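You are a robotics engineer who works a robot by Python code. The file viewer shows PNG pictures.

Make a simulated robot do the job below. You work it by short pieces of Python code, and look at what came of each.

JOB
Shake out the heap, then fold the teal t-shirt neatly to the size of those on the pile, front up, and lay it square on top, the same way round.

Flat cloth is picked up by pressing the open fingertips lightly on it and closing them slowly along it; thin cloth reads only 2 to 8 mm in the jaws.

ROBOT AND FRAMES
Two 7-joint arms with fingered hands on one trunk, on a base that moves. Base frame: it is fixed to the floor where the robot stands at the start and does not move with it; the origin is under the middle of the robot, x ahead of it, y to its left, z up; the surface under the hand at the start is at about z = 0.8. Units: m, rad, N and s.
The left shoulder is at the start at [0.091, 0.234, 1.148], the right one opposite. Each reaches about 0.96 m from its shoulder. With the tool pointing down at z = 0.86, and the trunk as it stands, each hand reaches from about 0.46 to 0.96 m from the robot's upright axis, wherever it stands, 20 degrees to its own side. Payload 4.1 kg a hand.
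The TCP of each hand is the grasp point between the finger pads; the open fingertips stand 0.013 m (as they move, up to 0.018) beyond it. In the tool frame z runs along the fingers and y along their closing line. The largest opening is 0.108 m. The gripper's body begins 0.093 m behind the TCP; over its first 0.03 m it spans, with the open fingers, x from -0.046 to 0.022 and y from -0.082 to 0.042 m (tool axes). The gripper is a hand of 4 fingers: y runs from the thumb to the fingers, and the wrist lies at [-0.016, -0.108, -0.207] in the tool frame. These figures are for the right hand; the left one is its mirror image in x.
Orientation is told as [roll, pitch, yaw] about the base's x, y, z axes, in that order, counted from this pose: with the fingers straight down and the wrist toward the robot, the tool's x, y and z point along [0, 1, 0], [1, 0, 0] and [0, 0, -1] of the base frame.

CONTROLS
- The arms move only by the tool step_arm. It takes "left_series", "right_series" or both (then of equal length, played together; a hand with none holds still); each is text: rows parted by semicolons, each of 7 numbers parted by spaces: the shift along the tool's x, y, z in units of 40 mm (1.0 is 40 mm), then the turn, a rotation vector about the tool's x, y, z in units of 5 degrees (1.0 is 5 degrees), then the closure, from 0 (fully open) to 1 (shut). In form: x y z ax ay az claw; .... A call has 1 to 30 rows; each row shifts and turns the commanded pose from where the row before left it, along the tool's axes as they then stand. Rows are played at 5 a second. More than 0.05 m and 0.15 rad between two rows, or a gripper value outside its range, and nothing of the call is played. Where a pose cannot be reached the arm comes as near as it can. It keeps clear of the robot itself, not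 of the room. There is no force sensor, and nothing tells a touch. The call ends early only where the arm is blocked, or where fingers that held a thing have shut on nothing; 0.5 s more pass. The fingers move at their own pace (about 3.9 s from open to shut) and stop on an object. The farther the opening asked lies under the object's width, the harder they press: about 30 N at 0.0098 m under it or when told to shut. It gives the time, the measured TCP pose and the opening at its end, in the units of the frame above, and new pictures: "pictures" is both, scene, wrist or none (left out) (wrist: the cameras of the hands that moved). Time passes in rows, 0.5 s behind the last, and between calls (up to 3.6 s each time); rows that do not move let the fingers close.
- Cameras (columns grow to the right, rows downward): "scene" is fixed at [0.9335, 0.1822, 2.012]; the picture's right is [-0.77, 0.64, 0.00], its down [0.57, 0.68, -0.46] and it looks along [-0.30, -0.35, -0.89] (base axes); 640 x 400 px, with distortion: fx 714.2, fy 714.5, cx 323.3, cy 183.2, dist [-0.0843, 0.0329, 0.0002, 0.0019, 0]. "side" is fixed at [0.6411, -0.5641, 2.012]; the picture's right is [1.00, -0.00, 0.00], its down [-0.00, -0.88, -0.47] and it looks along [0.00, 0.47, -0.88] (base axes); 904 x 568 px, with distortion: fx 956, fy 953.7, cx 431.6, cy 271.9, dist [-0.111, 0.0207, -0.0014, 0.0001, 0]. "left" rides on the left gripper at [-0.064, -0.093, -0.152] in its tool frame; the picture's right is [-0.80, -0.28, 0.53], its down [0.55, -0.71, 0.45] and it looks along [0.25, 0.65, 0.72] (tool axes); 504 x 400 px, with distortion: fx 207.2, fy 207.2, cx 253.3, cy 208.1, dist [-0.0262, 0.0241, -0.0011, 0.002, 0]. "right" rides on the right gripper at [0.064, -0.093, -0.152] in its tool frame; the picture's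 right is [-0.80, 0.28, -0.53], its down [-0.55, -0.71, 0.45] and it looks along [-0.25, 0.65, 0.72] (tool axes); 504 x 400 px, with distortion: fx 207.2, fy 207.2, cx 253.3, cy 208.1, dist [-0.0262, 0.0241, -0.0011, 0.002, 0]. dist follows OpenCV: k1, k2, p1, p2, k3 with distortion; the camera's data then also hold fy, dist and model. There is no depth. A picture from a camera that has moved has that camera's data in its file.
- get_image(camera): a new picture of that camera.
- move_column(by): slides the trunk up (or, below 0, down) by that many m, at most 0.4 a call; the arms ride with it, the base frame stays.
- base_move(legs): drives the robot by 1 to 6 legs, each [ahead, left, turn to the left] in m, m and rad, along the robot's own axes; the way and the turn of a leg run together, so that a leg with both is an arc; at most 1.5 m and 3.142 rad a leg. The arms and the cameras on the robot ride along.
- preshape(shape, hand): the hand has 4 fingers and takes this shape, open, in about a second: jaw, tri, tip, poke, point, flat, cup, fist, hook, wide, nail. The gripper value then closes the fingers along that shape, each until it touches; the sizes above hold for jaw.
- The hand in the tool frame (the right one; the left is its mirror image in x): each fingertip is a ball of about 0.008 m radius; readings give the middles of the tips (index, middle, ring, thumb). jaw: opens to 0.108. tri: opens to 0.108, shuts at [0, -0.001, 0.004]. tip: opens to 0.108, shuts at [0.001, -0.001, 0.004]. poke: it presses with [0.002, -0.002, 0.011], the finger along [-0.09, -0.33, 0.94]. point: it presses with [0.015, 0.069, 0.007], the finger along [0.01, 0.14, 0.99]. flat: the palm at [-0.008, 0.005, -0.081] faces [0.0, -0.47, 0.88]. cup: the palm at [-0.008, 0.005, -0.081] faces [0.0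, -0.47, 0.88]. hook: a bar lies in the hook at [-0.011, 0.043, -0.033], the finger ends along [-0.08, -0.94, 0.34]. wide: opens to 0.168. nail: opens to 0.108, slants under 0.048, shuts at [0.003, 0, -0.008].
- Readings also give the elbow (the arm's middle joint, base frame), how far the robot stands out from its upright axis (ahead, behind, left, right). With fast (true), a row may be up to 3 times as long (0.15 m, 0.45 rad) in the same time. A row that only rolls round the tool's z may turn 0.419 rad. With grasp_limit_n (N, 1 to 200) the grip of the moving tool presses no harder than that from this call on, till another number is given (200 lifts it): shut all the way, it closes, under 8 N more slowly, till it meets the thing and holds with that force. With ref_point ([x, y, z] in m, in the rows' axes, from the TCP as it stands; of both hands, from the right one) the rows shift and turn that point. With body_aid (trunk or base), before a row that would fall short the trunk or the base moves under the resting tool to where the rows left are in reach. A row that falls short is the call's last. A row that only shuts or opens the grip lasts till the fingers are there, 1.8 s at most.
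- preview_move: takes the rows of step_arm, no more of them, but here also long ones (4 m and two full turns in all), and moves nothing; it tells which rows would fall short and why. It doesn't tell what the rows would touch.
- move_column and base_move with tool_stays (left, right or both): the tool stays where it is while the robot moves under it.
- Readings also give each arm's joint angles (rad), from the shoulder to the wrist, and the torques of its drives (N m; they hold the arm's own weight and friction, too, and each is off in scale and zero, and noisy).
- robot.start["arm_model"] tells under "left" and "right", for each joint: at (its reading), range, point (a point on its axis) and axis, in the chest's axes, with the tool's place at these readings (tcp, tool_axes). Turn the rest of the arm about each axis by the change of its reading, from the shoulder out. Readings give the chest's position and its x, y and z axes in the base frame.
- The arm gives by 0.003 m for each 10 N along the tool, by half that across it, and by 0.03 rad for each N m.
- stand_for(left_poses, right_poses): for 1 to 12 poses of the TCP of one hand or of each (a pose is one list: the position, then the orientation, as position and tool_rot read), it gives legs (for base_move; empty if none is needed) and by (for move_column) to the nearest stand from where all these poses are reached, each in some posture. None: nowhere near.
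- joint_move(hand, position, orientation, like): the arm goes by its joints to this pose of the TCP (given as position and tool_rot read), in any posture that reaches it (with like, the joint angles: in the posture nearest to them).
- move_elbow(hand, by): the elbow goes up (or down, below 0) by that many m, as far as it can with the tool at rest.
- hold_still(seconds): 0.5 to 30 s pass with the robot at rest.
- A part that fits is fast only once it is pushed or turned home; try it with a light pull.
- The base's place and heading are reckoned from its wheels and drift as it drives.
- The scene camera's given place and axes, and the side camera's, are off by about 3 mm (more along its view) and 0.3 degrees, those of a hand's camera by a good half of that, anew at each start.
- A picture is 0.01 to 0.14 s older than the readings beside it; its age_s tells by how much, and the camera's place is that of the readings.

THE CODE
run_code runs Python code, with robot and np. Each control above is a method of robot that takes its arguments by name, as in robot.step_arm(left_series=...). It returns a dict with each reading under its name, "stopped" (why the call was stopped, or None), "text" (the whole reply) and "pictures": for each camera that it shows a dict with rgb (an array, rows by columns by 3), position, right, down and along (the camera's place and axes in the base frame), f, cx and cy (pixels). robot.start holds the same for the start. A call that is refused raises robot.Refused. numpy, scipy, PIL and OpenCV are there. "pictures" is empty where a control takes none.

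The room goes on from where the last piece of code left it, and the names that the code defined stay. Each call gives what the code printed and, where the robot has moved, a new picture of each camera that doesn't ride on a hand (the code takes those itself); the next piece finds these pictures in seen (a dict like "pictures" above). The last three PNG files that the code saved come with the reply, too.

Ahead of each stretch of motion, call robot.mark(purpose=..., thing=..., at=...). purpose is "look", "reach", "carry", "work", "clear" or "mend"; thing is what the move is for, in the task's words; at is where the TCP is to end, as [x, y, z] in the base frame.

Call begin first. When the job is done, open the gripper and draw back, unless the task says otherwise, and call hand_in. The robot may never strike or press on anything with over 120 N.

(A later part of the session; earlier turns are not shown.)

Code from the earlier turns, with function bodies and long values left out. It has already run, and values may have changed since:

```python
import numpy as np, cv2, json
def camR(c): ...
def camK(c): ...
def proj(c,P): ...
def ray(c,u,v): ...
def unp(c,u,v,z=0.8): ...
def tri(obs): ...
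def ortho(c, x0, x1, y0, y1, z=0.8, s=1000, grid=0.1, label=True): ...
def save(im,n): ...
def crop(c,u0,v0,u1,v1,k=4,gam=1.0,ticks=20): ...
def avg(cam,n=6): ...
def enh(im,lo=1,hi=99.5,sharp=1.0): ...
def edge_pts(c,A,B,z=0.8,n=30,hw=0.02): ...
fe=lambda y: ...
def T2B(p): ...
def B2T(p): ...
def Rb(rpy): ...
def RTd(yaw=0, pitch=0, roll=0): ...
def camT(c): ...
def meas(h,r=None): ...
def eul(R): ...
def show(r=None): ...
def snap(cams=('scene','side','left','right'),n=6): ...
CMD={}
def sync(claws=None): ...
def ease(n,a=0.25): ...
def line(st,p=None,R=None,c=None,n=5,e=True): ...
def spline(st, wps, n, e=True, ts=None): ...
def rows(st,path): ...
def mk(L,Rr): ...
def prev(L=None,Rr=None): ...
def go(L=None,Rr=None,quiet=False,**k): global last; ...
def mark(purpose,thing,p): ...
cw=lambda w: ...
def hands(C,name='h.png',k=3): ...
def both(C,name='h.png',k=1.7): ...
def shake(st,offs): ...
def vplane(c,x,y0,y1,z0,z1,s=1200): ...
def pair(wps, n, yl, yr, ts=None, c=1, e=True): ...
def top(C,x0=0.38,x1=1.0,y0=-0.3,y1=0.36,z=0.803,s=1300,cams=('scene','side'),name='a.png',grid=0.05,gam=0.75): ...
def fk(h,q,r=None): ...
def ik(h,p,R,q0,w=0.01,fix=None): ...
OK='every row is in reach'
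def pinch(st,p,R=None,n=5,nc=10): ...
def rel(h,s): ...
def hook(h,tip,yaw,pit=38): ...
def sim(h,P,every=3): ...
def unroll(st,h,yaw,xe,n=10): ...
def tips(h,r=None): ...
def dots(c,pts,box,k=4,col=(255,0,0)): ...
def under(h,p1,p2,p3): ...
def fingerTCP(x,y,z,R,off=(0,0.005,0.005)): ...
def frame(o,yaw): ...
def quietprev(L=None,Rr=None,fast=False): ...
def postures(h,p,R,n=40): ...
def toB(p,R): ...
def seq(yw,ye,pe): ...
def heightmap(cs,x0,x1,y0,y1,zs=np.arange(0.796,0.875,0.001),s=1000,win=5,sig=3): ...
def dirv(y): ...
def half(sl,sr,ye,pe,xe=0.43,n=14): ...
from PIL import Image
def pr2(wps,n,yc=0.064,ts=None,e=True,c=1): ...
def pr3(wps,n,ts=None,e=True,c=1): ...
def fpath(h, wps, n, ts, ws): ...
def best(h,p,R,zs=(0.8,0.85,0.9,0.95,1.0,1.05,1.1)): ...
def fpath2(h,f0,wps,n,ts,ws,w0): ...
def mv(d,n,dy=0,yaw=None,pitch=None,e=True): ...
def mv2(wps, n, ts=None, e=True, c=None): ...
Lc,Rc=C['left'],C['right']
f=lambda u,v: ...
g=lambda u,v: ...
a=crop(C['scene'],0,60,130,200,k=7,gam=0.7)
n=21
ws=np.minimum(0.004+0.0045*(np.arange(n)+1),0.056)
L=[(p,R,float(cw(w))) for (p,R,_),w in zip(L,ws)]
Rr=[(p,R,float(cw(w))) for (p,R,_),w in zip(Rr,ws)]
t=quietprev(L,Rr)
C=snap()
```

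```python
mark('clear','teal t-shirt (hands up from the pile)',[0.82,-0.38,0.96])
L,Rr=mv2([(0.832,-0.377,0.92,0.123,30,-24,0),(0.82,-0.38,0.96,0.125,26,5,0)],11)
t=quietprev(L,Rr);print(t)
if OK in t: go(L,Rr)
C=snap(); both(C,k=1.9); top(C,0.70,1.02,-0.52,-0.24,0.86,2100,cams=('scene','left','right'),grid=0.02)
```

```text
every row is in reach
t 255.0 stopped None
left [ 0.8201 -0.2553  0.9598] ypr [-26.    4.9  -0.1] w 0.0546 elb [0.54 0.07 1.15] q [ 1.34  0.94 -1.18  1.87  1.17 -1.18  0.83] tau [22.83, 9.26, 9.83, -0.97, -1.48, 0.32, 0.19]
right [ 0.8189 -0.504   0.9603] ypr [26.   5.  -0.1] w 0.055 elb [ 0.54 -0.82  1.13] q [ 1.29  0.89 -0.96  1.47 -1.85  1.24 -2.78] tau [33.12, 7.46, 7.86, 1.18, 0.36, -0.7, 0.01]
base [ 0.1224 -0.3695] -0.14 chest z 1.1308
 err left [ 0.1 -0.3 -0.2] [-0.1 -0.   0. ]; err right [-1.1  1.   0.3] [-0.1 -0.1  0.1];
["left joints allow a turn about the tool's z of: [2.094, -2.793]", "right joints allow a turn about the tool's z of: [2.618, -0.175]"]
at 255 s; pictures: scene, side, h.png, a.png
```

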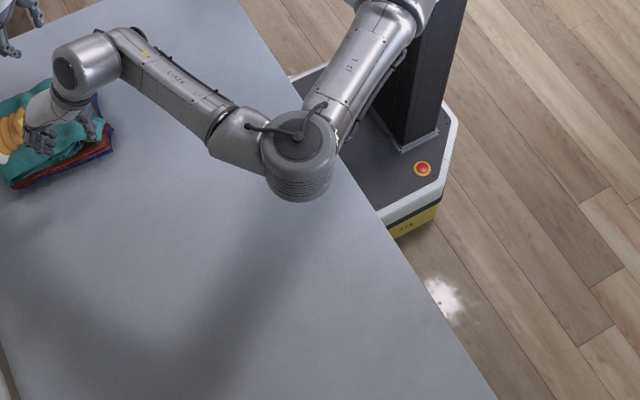

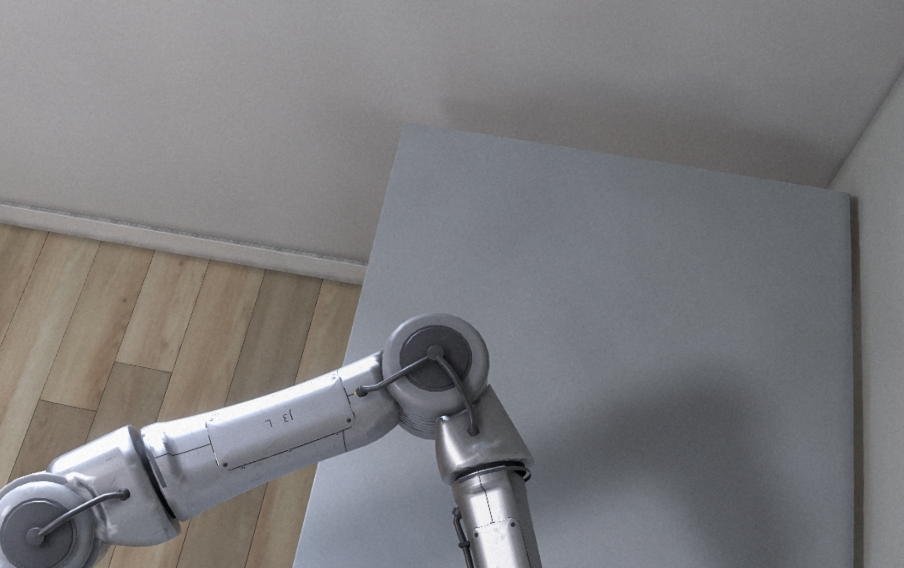

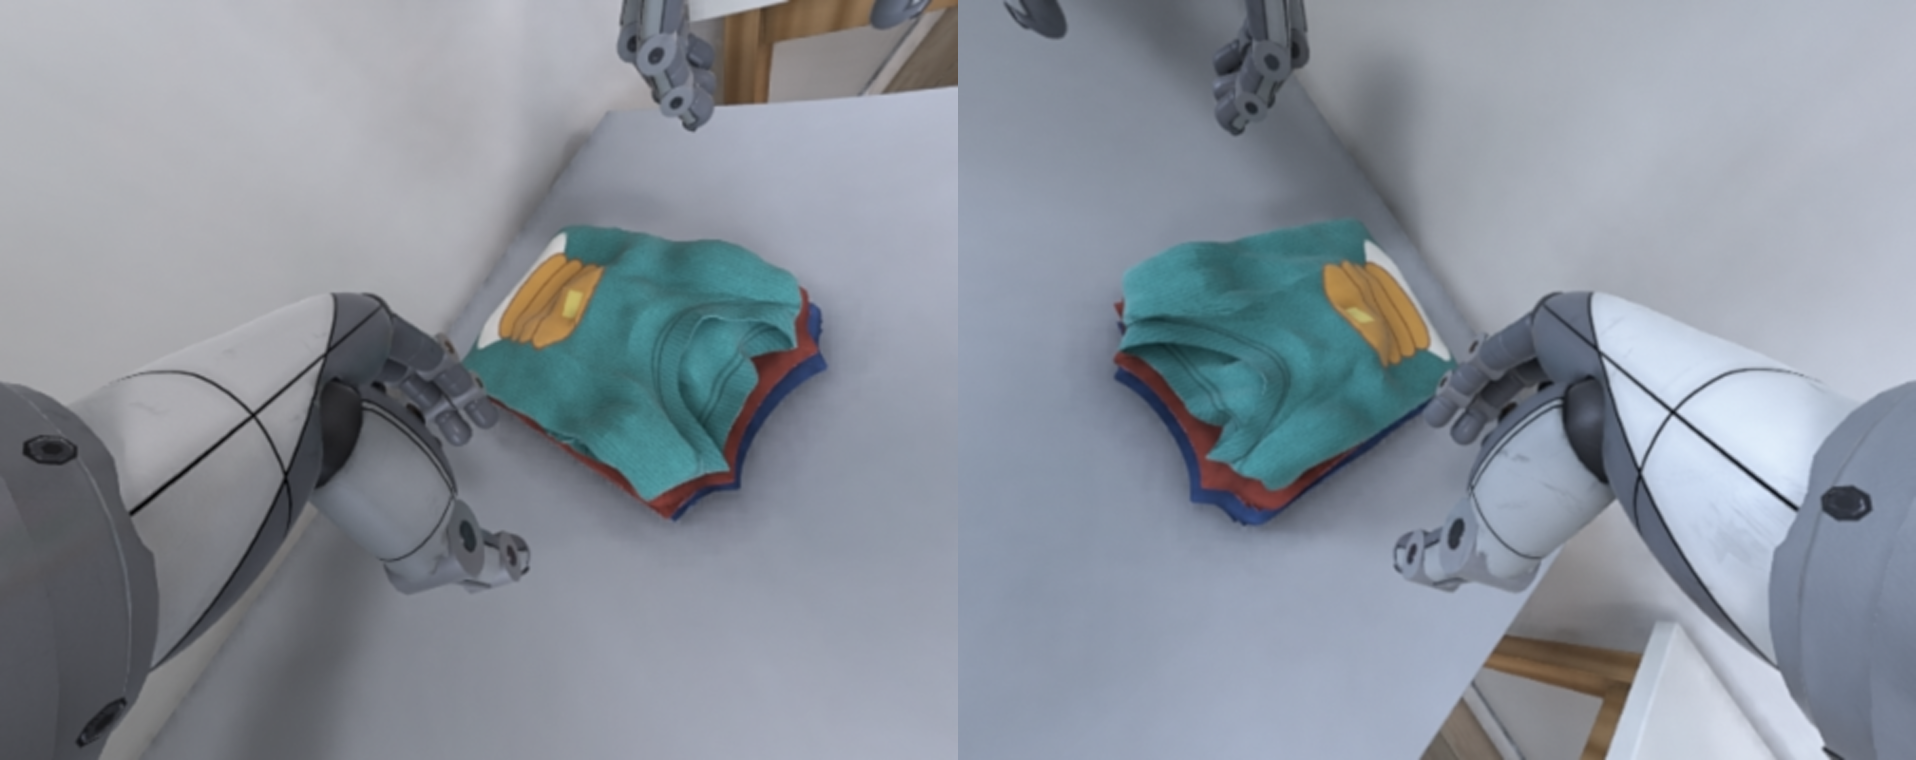

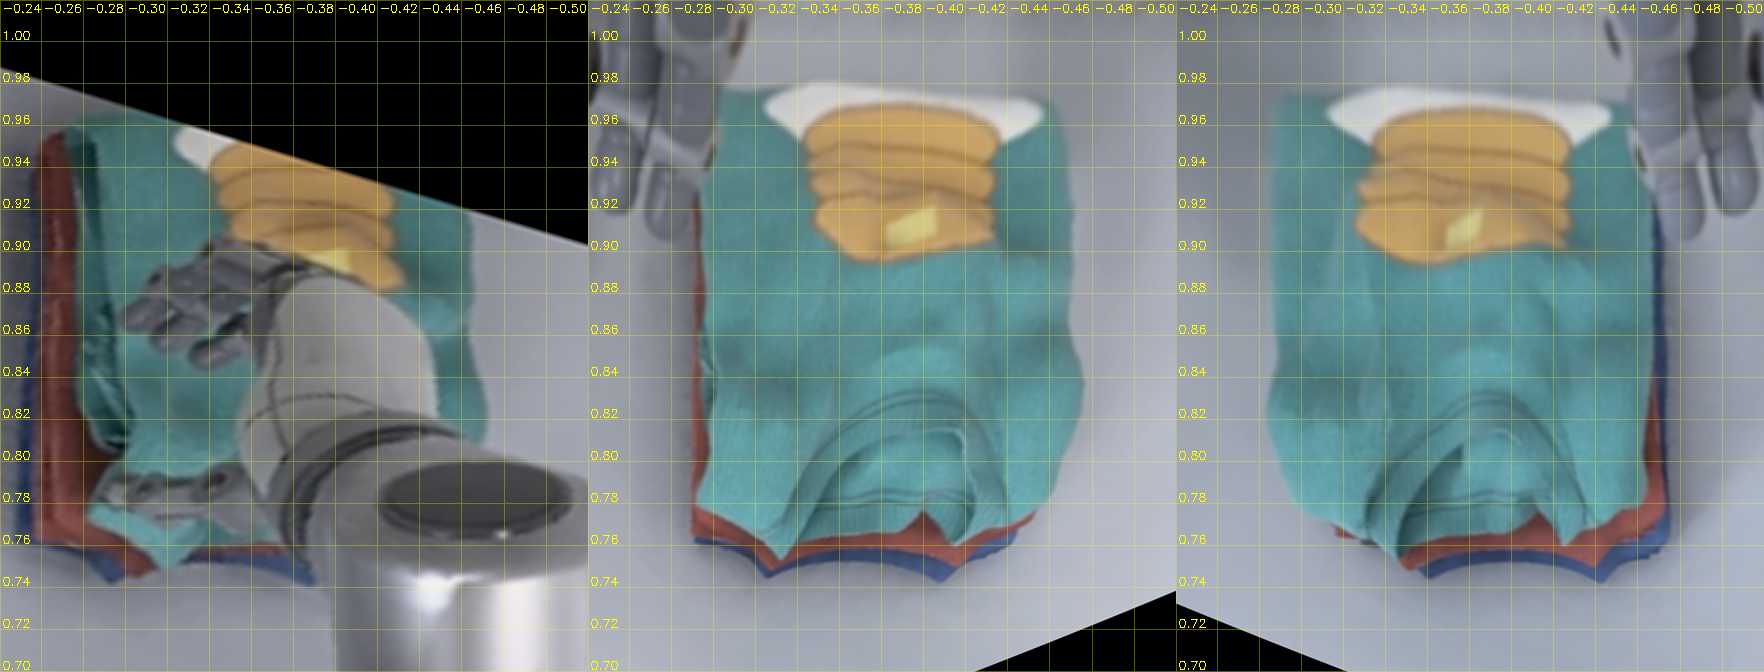

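```python
Lc,Rc=C['left'],C['right']
for nm,a,b in [('tipL',f(729,470),g(1119,347)),('tipR',f(795,347),g(1208,460)),('shL',f(646,501),g(1124,274)),('shR',f(800,290),g(1275,489)),('butter',f(572,304),g(1359,316)),('redtipL',f(738,484),g(1114,362)),('redtipR',f(817,352),g(1203,487)),('bluetipR',f(828,369),g(1192,501))]:
    P,r=tri([(Lc,*a),(Rc,*b)]);print(nm,P.round(4),r)
H,q=heightmap([Lc,Rc],0.74,0.99,-0.48,-0.28,zs=np.arange(0.82,0.91,0.001),win=6,sig=4)
print('y    ',np.round(-0.28-np.arange(5,200,10)/1000,3))
for i in range(5,250,10): print(round(0.99-i/1000,3),np.where(q[i,5::10]>0.5,((H[i,5::10]-0.834)*1000).round(),-99).astype(int))
a=crop(Lc,235,100,450,290,k=4,gam=0.8); b=crop(Rc,65,100,280,290,k=4,gam=0.8)
Image.fromarray(np.hstack([np.array(a),np.array(b)]).astype(np.uint8)).save('h.png')
```

```text
tipL [ 0.756  -0.3351  0.8432] [0.0009 0.0009]
tipR [ 0.7629 -0.4235  0.8425] [0.0002 0.0002]
shL [ 0.7814 -0.2916  0.8504] [0.0005 0.0005]
shR [ 0.7817 -0.4613  0.8452] [0.0036 0.0036]
butter [ 0.897  -0.3857  0.8777] [0.0001 0.0001]
redtipL [ 0.7509 -0.3339  0.8239] [0.0016 0.0016]
redtipR [ 0.7544 -0.4339  0.8246] [0.0006 0.0006]
bluetipR [ 0.7467 -0.4353  0.8041] [0.0011 0.0011]
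y     [-0.285 -0.295 -0.305 -0.315 -0.325 -0.335 -0.345 -0.355 -0.365 -0.375 -0.385 -0.395 -0.405 -0.415 -0.425 -0.435 -0.445 -0.455 -0.465 -0.475]
0.985 [-14  40 -99  73  70  30  75  72  64  69  65  63  65  66  65  65  64 -99   8  47]
0.975 [ 20  67  35  32  32  31  27  24  14  60  61  37  37  37  36  34 -99 -99  46  52]
0.965 [ 55  72  43  38  36  33  32  29  49  51  48  45  45  45  44  43  38 -99  33 -99]
0.955 [-99 -99  46  41  40  39  34  31  57  58  57  51  51  52  54  36  37  37 -99 -99]
0.945 [-99  57  46  43  43  44  36  33  66  66  62  55  48  39  59  35  36  40 -99 -99]
0.935 [ 35  -4 -99  -4  44  40  37 -99  76  76  68  49  41  36  34  34  38  32  33 -99]
0.925 [-99  -3 -99  41  46  45 -99  34  44  55  56  46  41  35  33  33 -99  34  34  27]
0.915 [-99   1  43 -99  48  49  48  30  45  64  63  47  42  37  33  33 -99 -99  24  24]
0.905 [ 24   5   3 -99  19  51  50  43  42  41  43  48  46  29 -99  34  36 -99 -99  22]
0.895 [ 25 -99 -99 -99  46  52  52  51  44  42  43  50  49  30  37  38  42   9  23  23]
0.885 [ 26  15  14 -99  60 -99  54  52  48  44  44  41  45  43 -99  31  20  10  21  22]
0.875 [ 27  18  17  49  64 -99  51  51  48  45  48  50  50  49  10  36  30 -99 -11  21]
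0.865 [ 25 -99 -99  59  50  49  48  59  60  40  42  43  48  47  44  41  36  76 -99  21]
0.855 [ 27 -14 -13 -99  41  47  42  39  38  39  41  44  45  44  41  39  39  40 -99  23]
0.845 [ 27 -13 -13  76 -10  13  19 -99  38  39  40  45  44  41  37  74  47 -99  25  26]
0.835 [ 30  20 -99  76  42  44  16  46 -14  31  33  41  41  40  38  73 -99  16  27  28]
0.825 [ 32  17 -99  61  47  45  45  -9  28  30  32  40  42  41  39  74  33 -99  27  27]
0.815 [ 33  33  16  61  66  45  45  25  25  24 -99  40  46  42  40  40  75  11 -99  22]
0.805 [ 26 -99 -99 -99  48 -99  -1  25  21  23  25 -12 -99 -99  39  39  75  75  11  13]
0.795 [ 18 -99  76  76  44  33   1  21  20  19  24  29  31  37  36  35  75 -99   8   9]
0.785 [  3 -99 -99  76  32   4  48  22  13  12  16  58  40   8  34  33  64 -99 -99  -7]
0.775 [-11 -99 -99  18  30  30  47  22  11  11  11  10   9   8 -99 -99  25 -14 -99 -99]
0.765 [-11 -99 -99 -99  10 -99 -99 -14 -14 -14  -9  10  -8 -14 -99  65 -10 -99  53 -99]
0.755 [  0 -14 -14 -99 -99 -99 -14 -14 -14 -14 -14 -14 -14 -14  -8 -99 -99 -99 -99 -14]
0.745 [  2 -13  -6  -7 -14 -99  16 -14 -14  -9 -13 -14 -14 -14 -14 -99 -14 -14 -14 -13]
at 255 s; pictures: h.png
```

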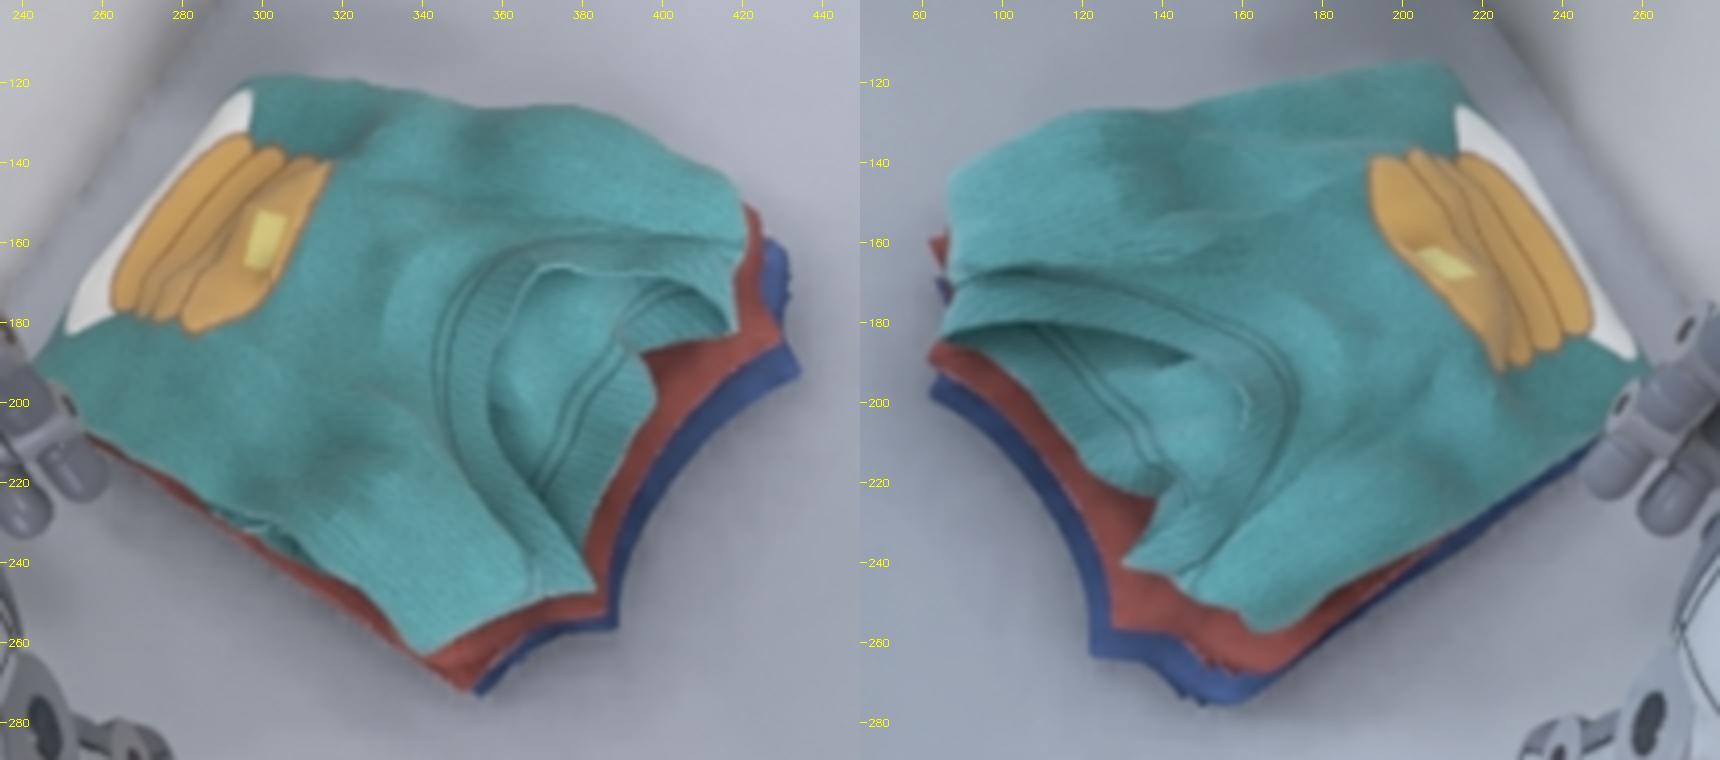

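```python
mark('work','teal t-shirt (pat it flat on the pile)',[0.876,-0.378,0.863])
yc=-0.379
def both_path(wps,n,ts,wts):
    out=[]
    ws=np.interp(np.arange(n)+1,ts,wts)
    for h,s in (('left',1),('right',-1)):
        P=spline(CMD[h],[([x,yc+s*g,z],RTd(-s*yw,pt,-s*ro),0) for x,g,z,yw,pt,ro in wps],n,False,ts)
        out.append([(p,R,float(cw(w))) for (p,R,_),w in zip(P,ws)])
    return out
L,Rr=both_path([(0.865,0.060,0.93,14,2,15),(0.876,0.041,0.897,10,0,20),(0.876,0.041,0.8635,10,0,20),(0.875,0.049,0.8625,10,0,20),(0.875,0.050,0.895,10,0,20),(0.85,0.075,0.95,16,4,12)],29,[0,5,9,14,20,24,29],[0.055,0.074,0.074,0.074,0.086,0.086,0.086])
t=quietprev(L,Rr);print(t)
if OK in t: go(L,Rr)
C=snap(); both(C,k=1.9); top(C,0.70,1.02,-0.52,-0.24,0.865,2100,cams=('scene','left','right'),grid=0.02)
```

```text
every row is in reach
t 261.5 stopped None
left [ 0.8495 -0.3045  0.9497] ypr [-15.8   3.8 -12.2] w 0.087 elb [0.55 0.04 1.12] q [ 1.31  0.83 -1.14  1.74  1.15 -1.11  1.04] tau [24.55, 9.32, 9.24, -0.99, -1.39, 0.61, 0.04]
right [ 0.8489 -0.4537  0.9499] ypr [16.   3.9 12.1] w 0.0872 elb [ 0.55 -0.78  1.11] q [ 1.26  0.78 -0.93  1.34 -1.85  1.16 -2.58] tau [36.23, 7.13, 8.08, 3.46, 0.53, -0.58, -0.09]
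base [ 0.1224 -0.3695] -0.14 chest z 1.1302
 err left [-0.5 -0.5 -0.3] [-0.3 -0.2  0.2]; err right [-1.1  0.3 -0.1] [ 0.1 -0.1 -0. ];
["left joints allow a turn about the tool's z of: [1.745, -2.269]", "right joints allow a turn about the tool's z of: [2.094, -0.175]"]
at 261 s; pictures: scene, side, h.png, a.png
```

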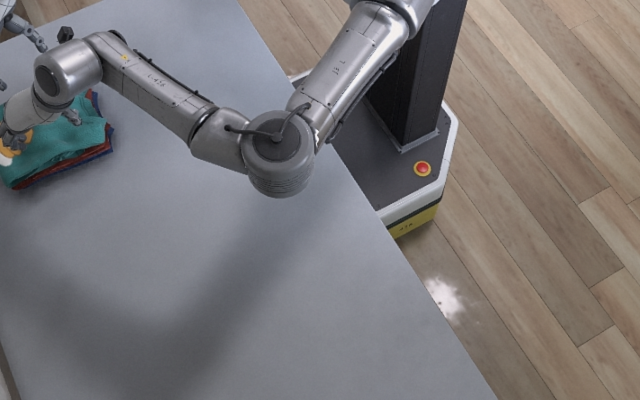

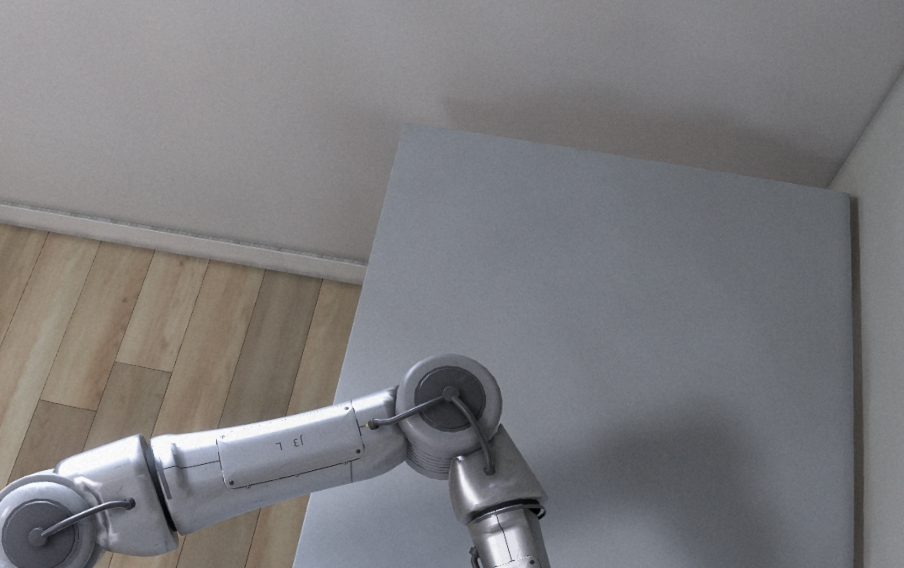

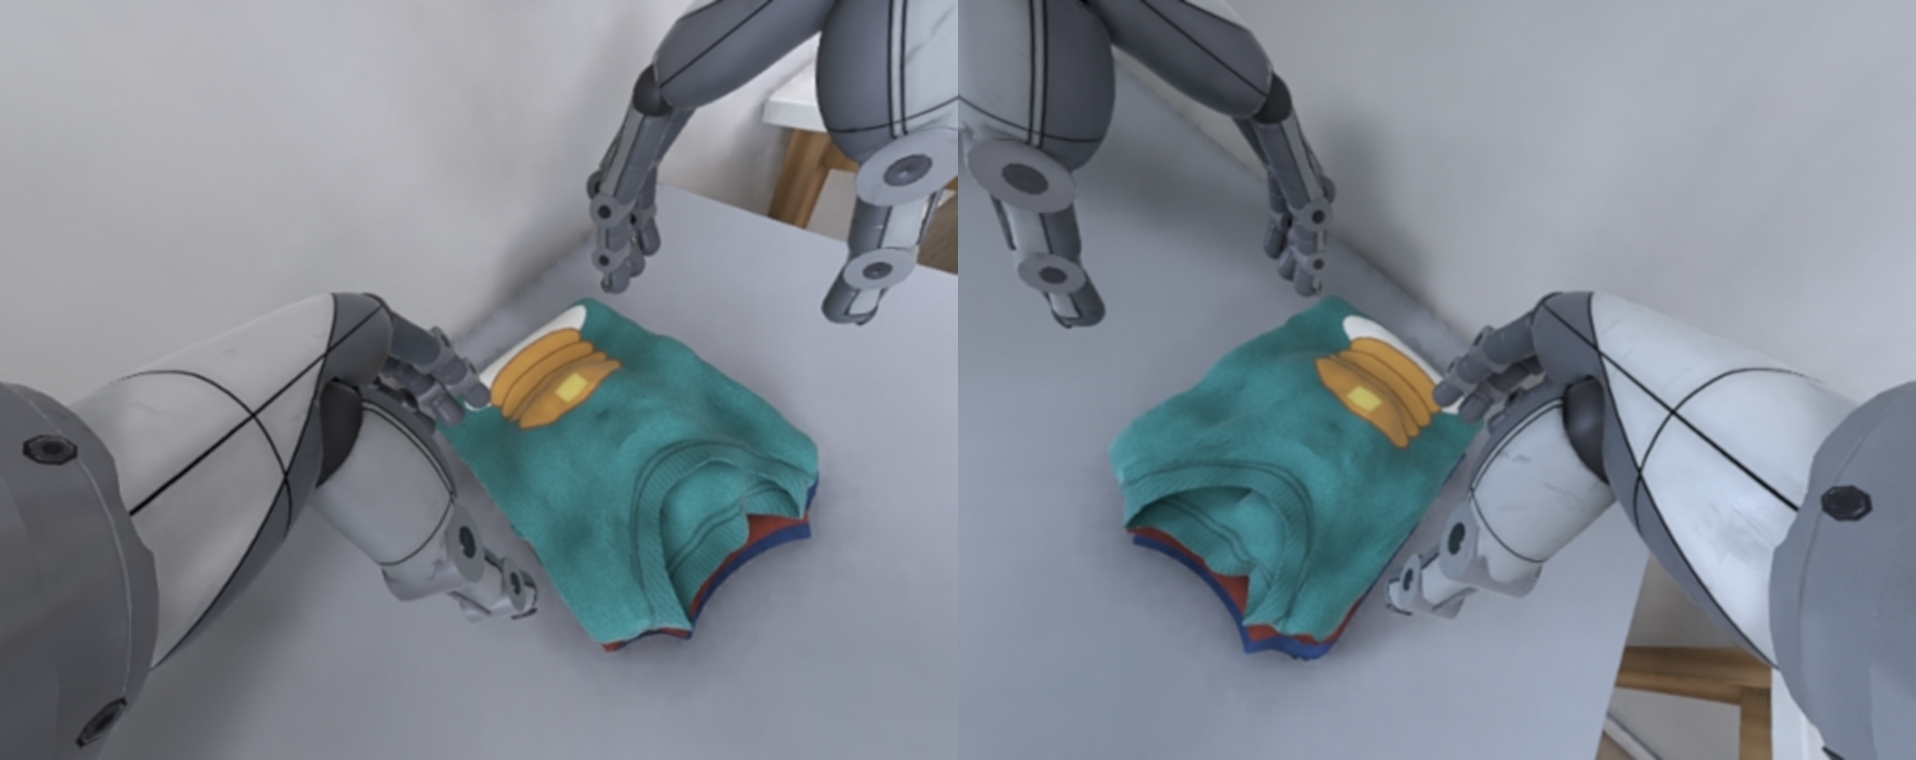

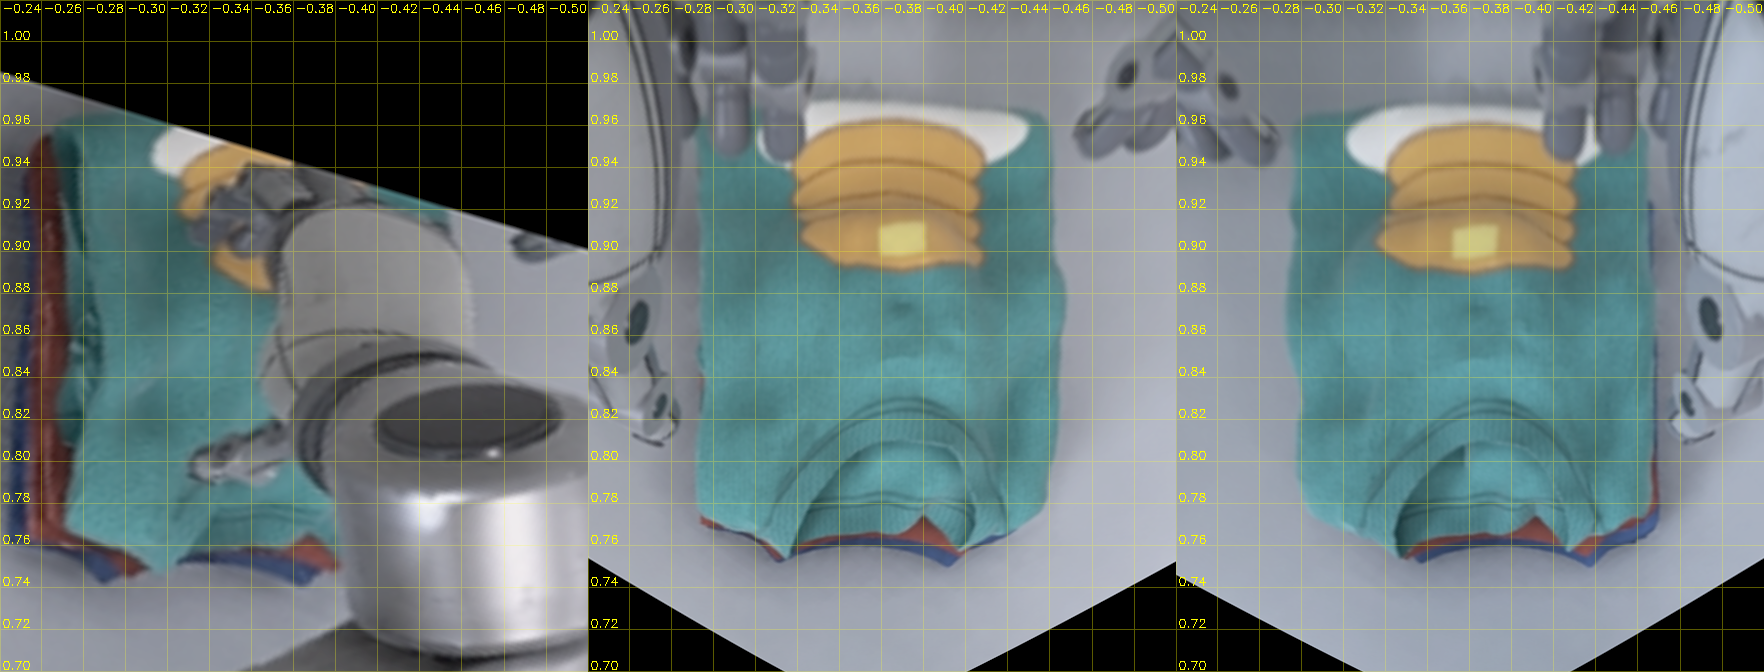

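```python
Lc,Rc=C['left'],C['right']
for nm,a,b in [('tipL',f(692,628),g(1125,527)),('tipR',f(803,518),g(1243,623)),('butter',f(572,387),g(1363,400)),('redtipR',f(808,524),g(1247,640)),('bluetipR',f(811,537),g(1245,652))]:
    P,r=tri([(Lc,*a),(Rc,*b)]);print(nm,P.round(4),r)
H,q=heightmap([Lc,Rc],0.74,0.99,-0.48,-0.28,zs=np.arange(0.825,0.90,0.001),win=6,sig=5)
print('y    ',np.round(-0.28-np.arange(5,200,10)/1000,3))
for i in range(5,250,10): print(round(0.99-i/1000,3),np.where(q[i,5::10]>0.5,((H[i,5::10]-0.834)*1000).round(),-99).astype(int))
a=crop(Lc,220,145,445,355,k=4,gam=0.8); b=crop(Rc,65,145,290,355,k=4,gam=0.8)
Image.fromarray(np.hstack([np.array(a),np.array(b)]).astype(np.uint8)).save('h.png')
a=crop(C['scene'],0,60,130,200,k=7,gam=0.7); Image.fromarray(np.array(a).astype(np.uint8)).save('a.png')
```

```text
tipL [ 0.7533 -0.3376  0.8401] [0.0001 0.0001]
tipR [ 0.757  -0.4255  0.8455] [0.0005 0.0005]
butter [ 0.8972 -0.3862  0.8772] [0.0008 0.0008]
redtipR [ 0.7526 -0.4324  0.8263] [0.0001 0.0001]
bluetipR [ 0.7466 -0.4353  0.8055] [0.0005 0.0005]
y     [-0.285 -0.295 -0.305 -0.315 -0.325 -0.335 -0.345 -0.355 -0.365 -0.375 -0.385 -0.395 -0.405 -0.415 -0.425 -0.435 -0.445 -0.455 -0.465 -0.475]
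0.985 [-99 -99 -99 -99  63 -99 -99  13   4   1  29  27  21 -99 -99 -99 -99 -99 -99 -99]
0.975 [-99 -99 -99 -99 -99 -99 -99  18  12   4  59  36  30 -99 -99 -99 -99 -99 -99 -99]
0.965 [ -8 -99 -99  26 -99 -99 -99  25  13  65  54  47  40 -99 -99 -99 -99 -99 -99 -99]
0.955 [ 21  21 -99  28  27 -99  15  16  -2  -6  59  56  48 -99 -99  22 -99  25  25 -99]
0.945 [ 25  22 -99  28  27 -99  21  19   5   3  66  62  62  30  25  25  24  26  26 -99]
0.935 [-99  25  24  26  26  23  21  20  11  13  66  45  36  28  24  24  24  25  25  19]
0.925 [-99  30  27  25  26  25  25  25  20  23  22  38  34  28  24  23  23 -99  18  18]
0.915 [-99  32  33 -99  33  34 -99  31  35  37  34  42  36  29  26  25  24 -99  15  13]
0.905 [-99  34 -99 -99  36  41  40  40  42  42  42  44  15  30  28  28  27 -99 -99  14]
0.895 [-99  34  33 -99 -99  44  46  48  45  44  44  45  44  34  31  30  34 -99 -99  -9]
0.885 [35 35 36 43 46 46 49 50 46 46 46 39 44 38 33 34 38 34 30 29]
0.875 [34 35 36 44 46 47 49 49 46 55 41 45 47 47 43 41 39 33 31 31]
0.865 [ 35  36  37  42  41  42  44  45  66  43  42  45  48  64  45  40 -99 -99  22  22]
0.855 [ 22 -99 -99 -99  34  41  41  41  42  41  42  45  48  48  43  39 -99 -99  20  21]
0.845 [ 10 -99 -99 -99  31 -99 -99  38  38  38  38  44  45  43  38 -99 -99 -99  19  19]
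0.835 [-99 -99 -99  25  29 -99 -99  35  28  29  35  39  39  40  36  31  25 -99  18  19]
0.825 [-99 -99   4  28  34  34  34  27  28  29  30  39  39  38  35  28  25  22  19 -99]
0.815 [-99  23  27  30  32  33  28  27  27  27  30  38  40  38  36  33  25 -99  17  17]
0.805 [ 23  23 -99  30  31  30  28  27  25  25  25  37 -99 -99  35  34  28 -99 -99  13]
0.795 [ 22  22  26  29  28  28  28  27  25  18  19  24  30  37  33  31  59 -99 -99   8]
0.785 [-99 -99 -99  27  27  27  26  27   9  10  15  22 -99 -99 -99  29  63 -99 -99   4]
0.775 [-99 -99 -99 -99  26  25  25   6   4  10  12  11   8   8 -99 -99  -8 -99 -99 -99]
0.765 [-99 -99 -99 -99 -99 -99  22  -9  -9  -9   9   9   7 -99 -99 -99 -99 -99 -99 -99]
0.755 [  7 -99 -99 -99 -99 -99 -99 -99  -9  -9  -9  -9  -9  -9  -9 -99 -99 -99 -99  -9]
0.745 [ -8  -5   5  17 -99  66  66  -9  -9  -9  -9  -9  -9  66  47 -99  -9  -9  -9  -5]
at 261 s; pictures: h.png, a.png
```

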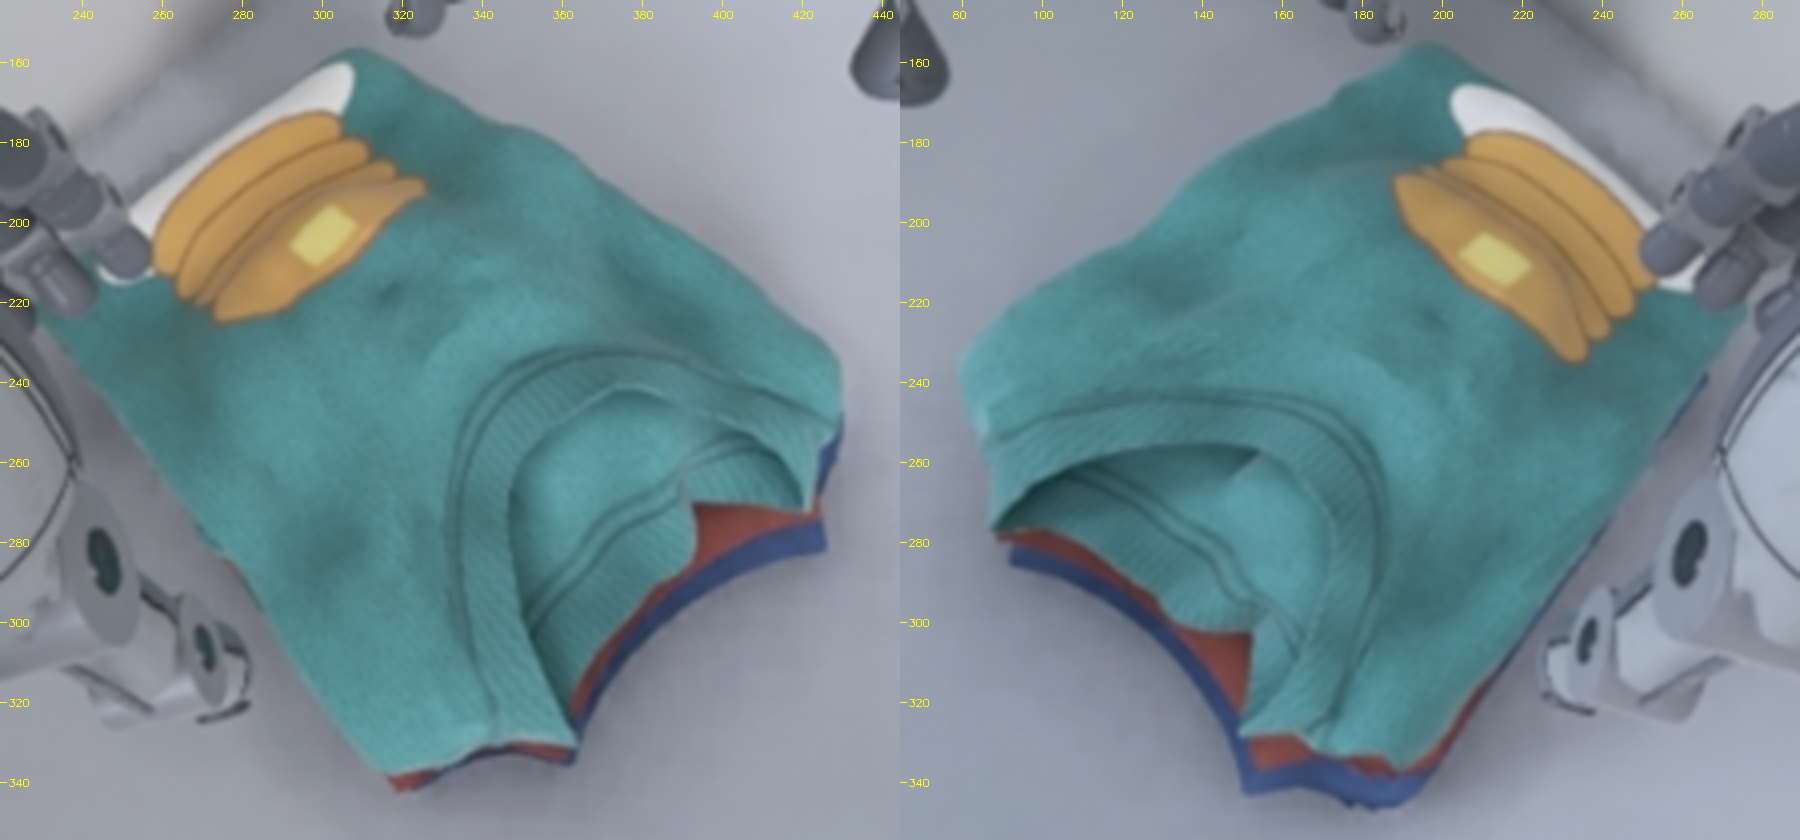

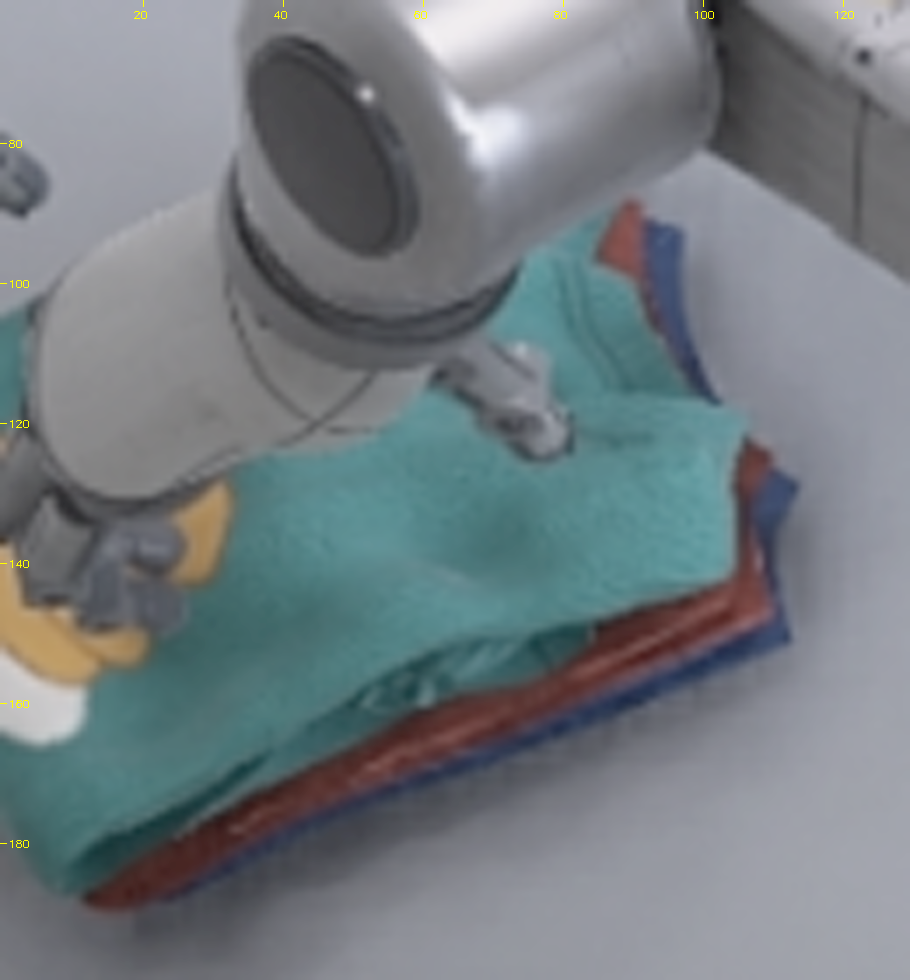

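```python
mark('work','teal t-shirt (pat the middle flat)',[0.841,-0.38,0.862])
yc=-0.381
L,Rr=both_path([(0.843,0.042,0.915,8,0,18),(0.841,0.034,0.893,5,0,18),(0.841,0.034,0.8615,5,0,18),(0.841,0.039,0.8605,5,0,18),(0.841,0.040,0.893,5,0,18),(0.82,0.075,0.96,16,6,12)],28,[0,5,8,13,18,22,28],[0.086,0.066,0.060,0.060,0.060,0.060,0.084])
t=quietprev(L,Rr);print(t)
if OK in t: go(L,Rr)
C=snap(); both(C,k=1.9); top(C,0.70,1.02,-0.52,-0.24,0.862,2100,cams=('scene','left','right'),grid=0.02)
Lc,Rc=C['left'],C['right']
H,q=heightmap([Lc,Rc],0.74,0.99,-0.48,-0.28,zs=np.arange(0.835,0.895,0.001),win=6,sig=5)
print('y    ',np.round(-0.28-np.arange(5,200,10)/1000,3))
for i in range(5,250,10): print(round(0.99-i/1000,3),np.where(q[i,5::10]>0.5,((H[i,5::10]-0.834)*1000).round(),-99).astype(int))
```

```text
every row is in reach
t 267.6 stopped None
left [ 0.8199 -0.3067  0.9601] ypr [-16.1   6.  -11.9] w 0.0851 elb [0.55 0.05 1.13] q [ 1.32  0.87 -1.14  1.84  1.18 -1.17  1.09] tau [23.29, 9.85, 9.44, -0.9, -1.41, 0.45, 0.22]
right [ 0.8194 -0.4546  0.9598] ypr [15.7  5.9 11.9] w 0.0832 elb [ 0.55 -0.8   1.12] q [ 1.28  0.82 -0.94  1.44 -1.84  1.22 -2.51] tau [35.42, 7.44, 7.98, 1.81, 0.48, -0.51, 0.06]
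base [ 0.1224 -0.3695] -0.14 chest z 1.1287
 err left [-0.1 -0.7  0.1] [ 0.1 -0.  -0.1]; err right [-0.6  1.4 -0.2] [-0.1 -0.1 -0.3];
["left joints allow a turn about the tool's z of: [2.094, -2.443]", "right joints allow a turn about the tool's z of: [2.269, -0.349]"]
y     [-0.285 -0.295 -0.305 -0.315 -0.325 -0.335 -0.345 -0.355 -0.365 -0.375 -0.385 -0.395 -0.405 -0.415 -0.425 -0.435 -0.445 -0.455 -0.465 -0.475]
0.985 [-99  60 -99 -99 -99  27 -99  16  14   4  30  27  24 -99 -99 -99 -99 -99  54  56]
0.975 [-99 -99 -99 -99 -99 -99 -99  22  16   4  38  35  30 -99 -99 -99 -99 -99 -99  61]
0.965 [-99 -99 -99 -99 -99 -99 -99  33  49  49  50  44  39 -99 -99 -99 -99 -99 -99 -99]
0.955 [ 12 -99 -99  20  23 -99 -99  45  59  60  59  52  47 -99 -99 -99 -99 -99  23 -99]
0.945 [ 16  17 -99 -99 -99  29 -99  15  11   7  61  55  58 -99 -99 -99 -99 -99  25 -99]
0.935 [-99 -99 -99 -99 -99  33  36  23  12  11   9  44  38 -99 -99 -99 -99  23  24 -99]
0.925 [ 24 -99 -99 -99 -99  37  37  24  21  19  21  37  34 -99 -99  25 -99 -99  15  15]
0.915 [ 28  30  56  26 -99  37  35  27  28  28  29  39  36   1  28  27  57 -99  12  13]
0.905 [-99  33  33  28  31  35  35  32  31  31  33  37  37   5  28  27  26 -99  11   9]
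0.895 [-99 -99 -99  28  30  37  38  38  32  32  34  36  36  27  26  26  24 -99 -99  10]
0.885 [-99  33 -99  30  31  36  39  39  35  31  24  36  35  24  25  26  25 -99 -99   1]
0.875 [31 33 32 33 35 36 40 40 40 34 36 36 36 32 31 32 31 29 26 24]
0.865 [ 32  32  34  35  35  37  38  39  48  40  42  42  42  48  41  37  33 -99  19  19]
0.855 [ 28  27  12  35  34  37  37  38  39  38  41  42  43  42  39  37 -99 -99  18  18]
0.845 [ 27  27  11  31  31  34  36  35  36  37  41  42  42  40  38  36 -99 -99  18  18]
0.835 [ 18  28  26  30  31  33  34  34  31  29  36  40  39  38  35  34  29 -99  17  17]
0.825 [ 26  28  32  32  33  33  25  25  26  27  31  38  38  36  32  31  28 -99  15  16]
0.815 [24 25 33 32 32 32 22 22 23 26 28 37 37 36 31 27 61 59 12 13]
0.805 [-99  25 -99  31  29  19  20  20  19  20  25  36  36  34 -99 -99 -99 -99   6   7]
0.795 [-99 -99 -99  28  24  19  18  18  18  19  22  25  30  28  25  22  22 -99 -99   3]
0.785 [-99 -99 -99  23  21  19  18  17  12  12  16  20  25  24  23  22  21 -99 -99   1]
0.775 [-99 -99 -99  22  21  18  17  14  10  10  12   8   7   8  22  22  21 -99 -99 -99]
0.765 [-99 -99 -99 -99 -99  15  15   1   1   2   9   7   6   6 -99 -99 -99 -99 -99 -99]
0.755 [  2 -99 -99 -99 -99  12 -99 -99   1   1   1   1   1 -99 -99 -99 -99 -99 -99   1]
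0.745 [  1   1   2  15 -99 -99 -99   1   1   1   1   1   1  61 -99 -99   1   1   1   2]
at 268 s; pictures: scene, side, h.png, a.png
```

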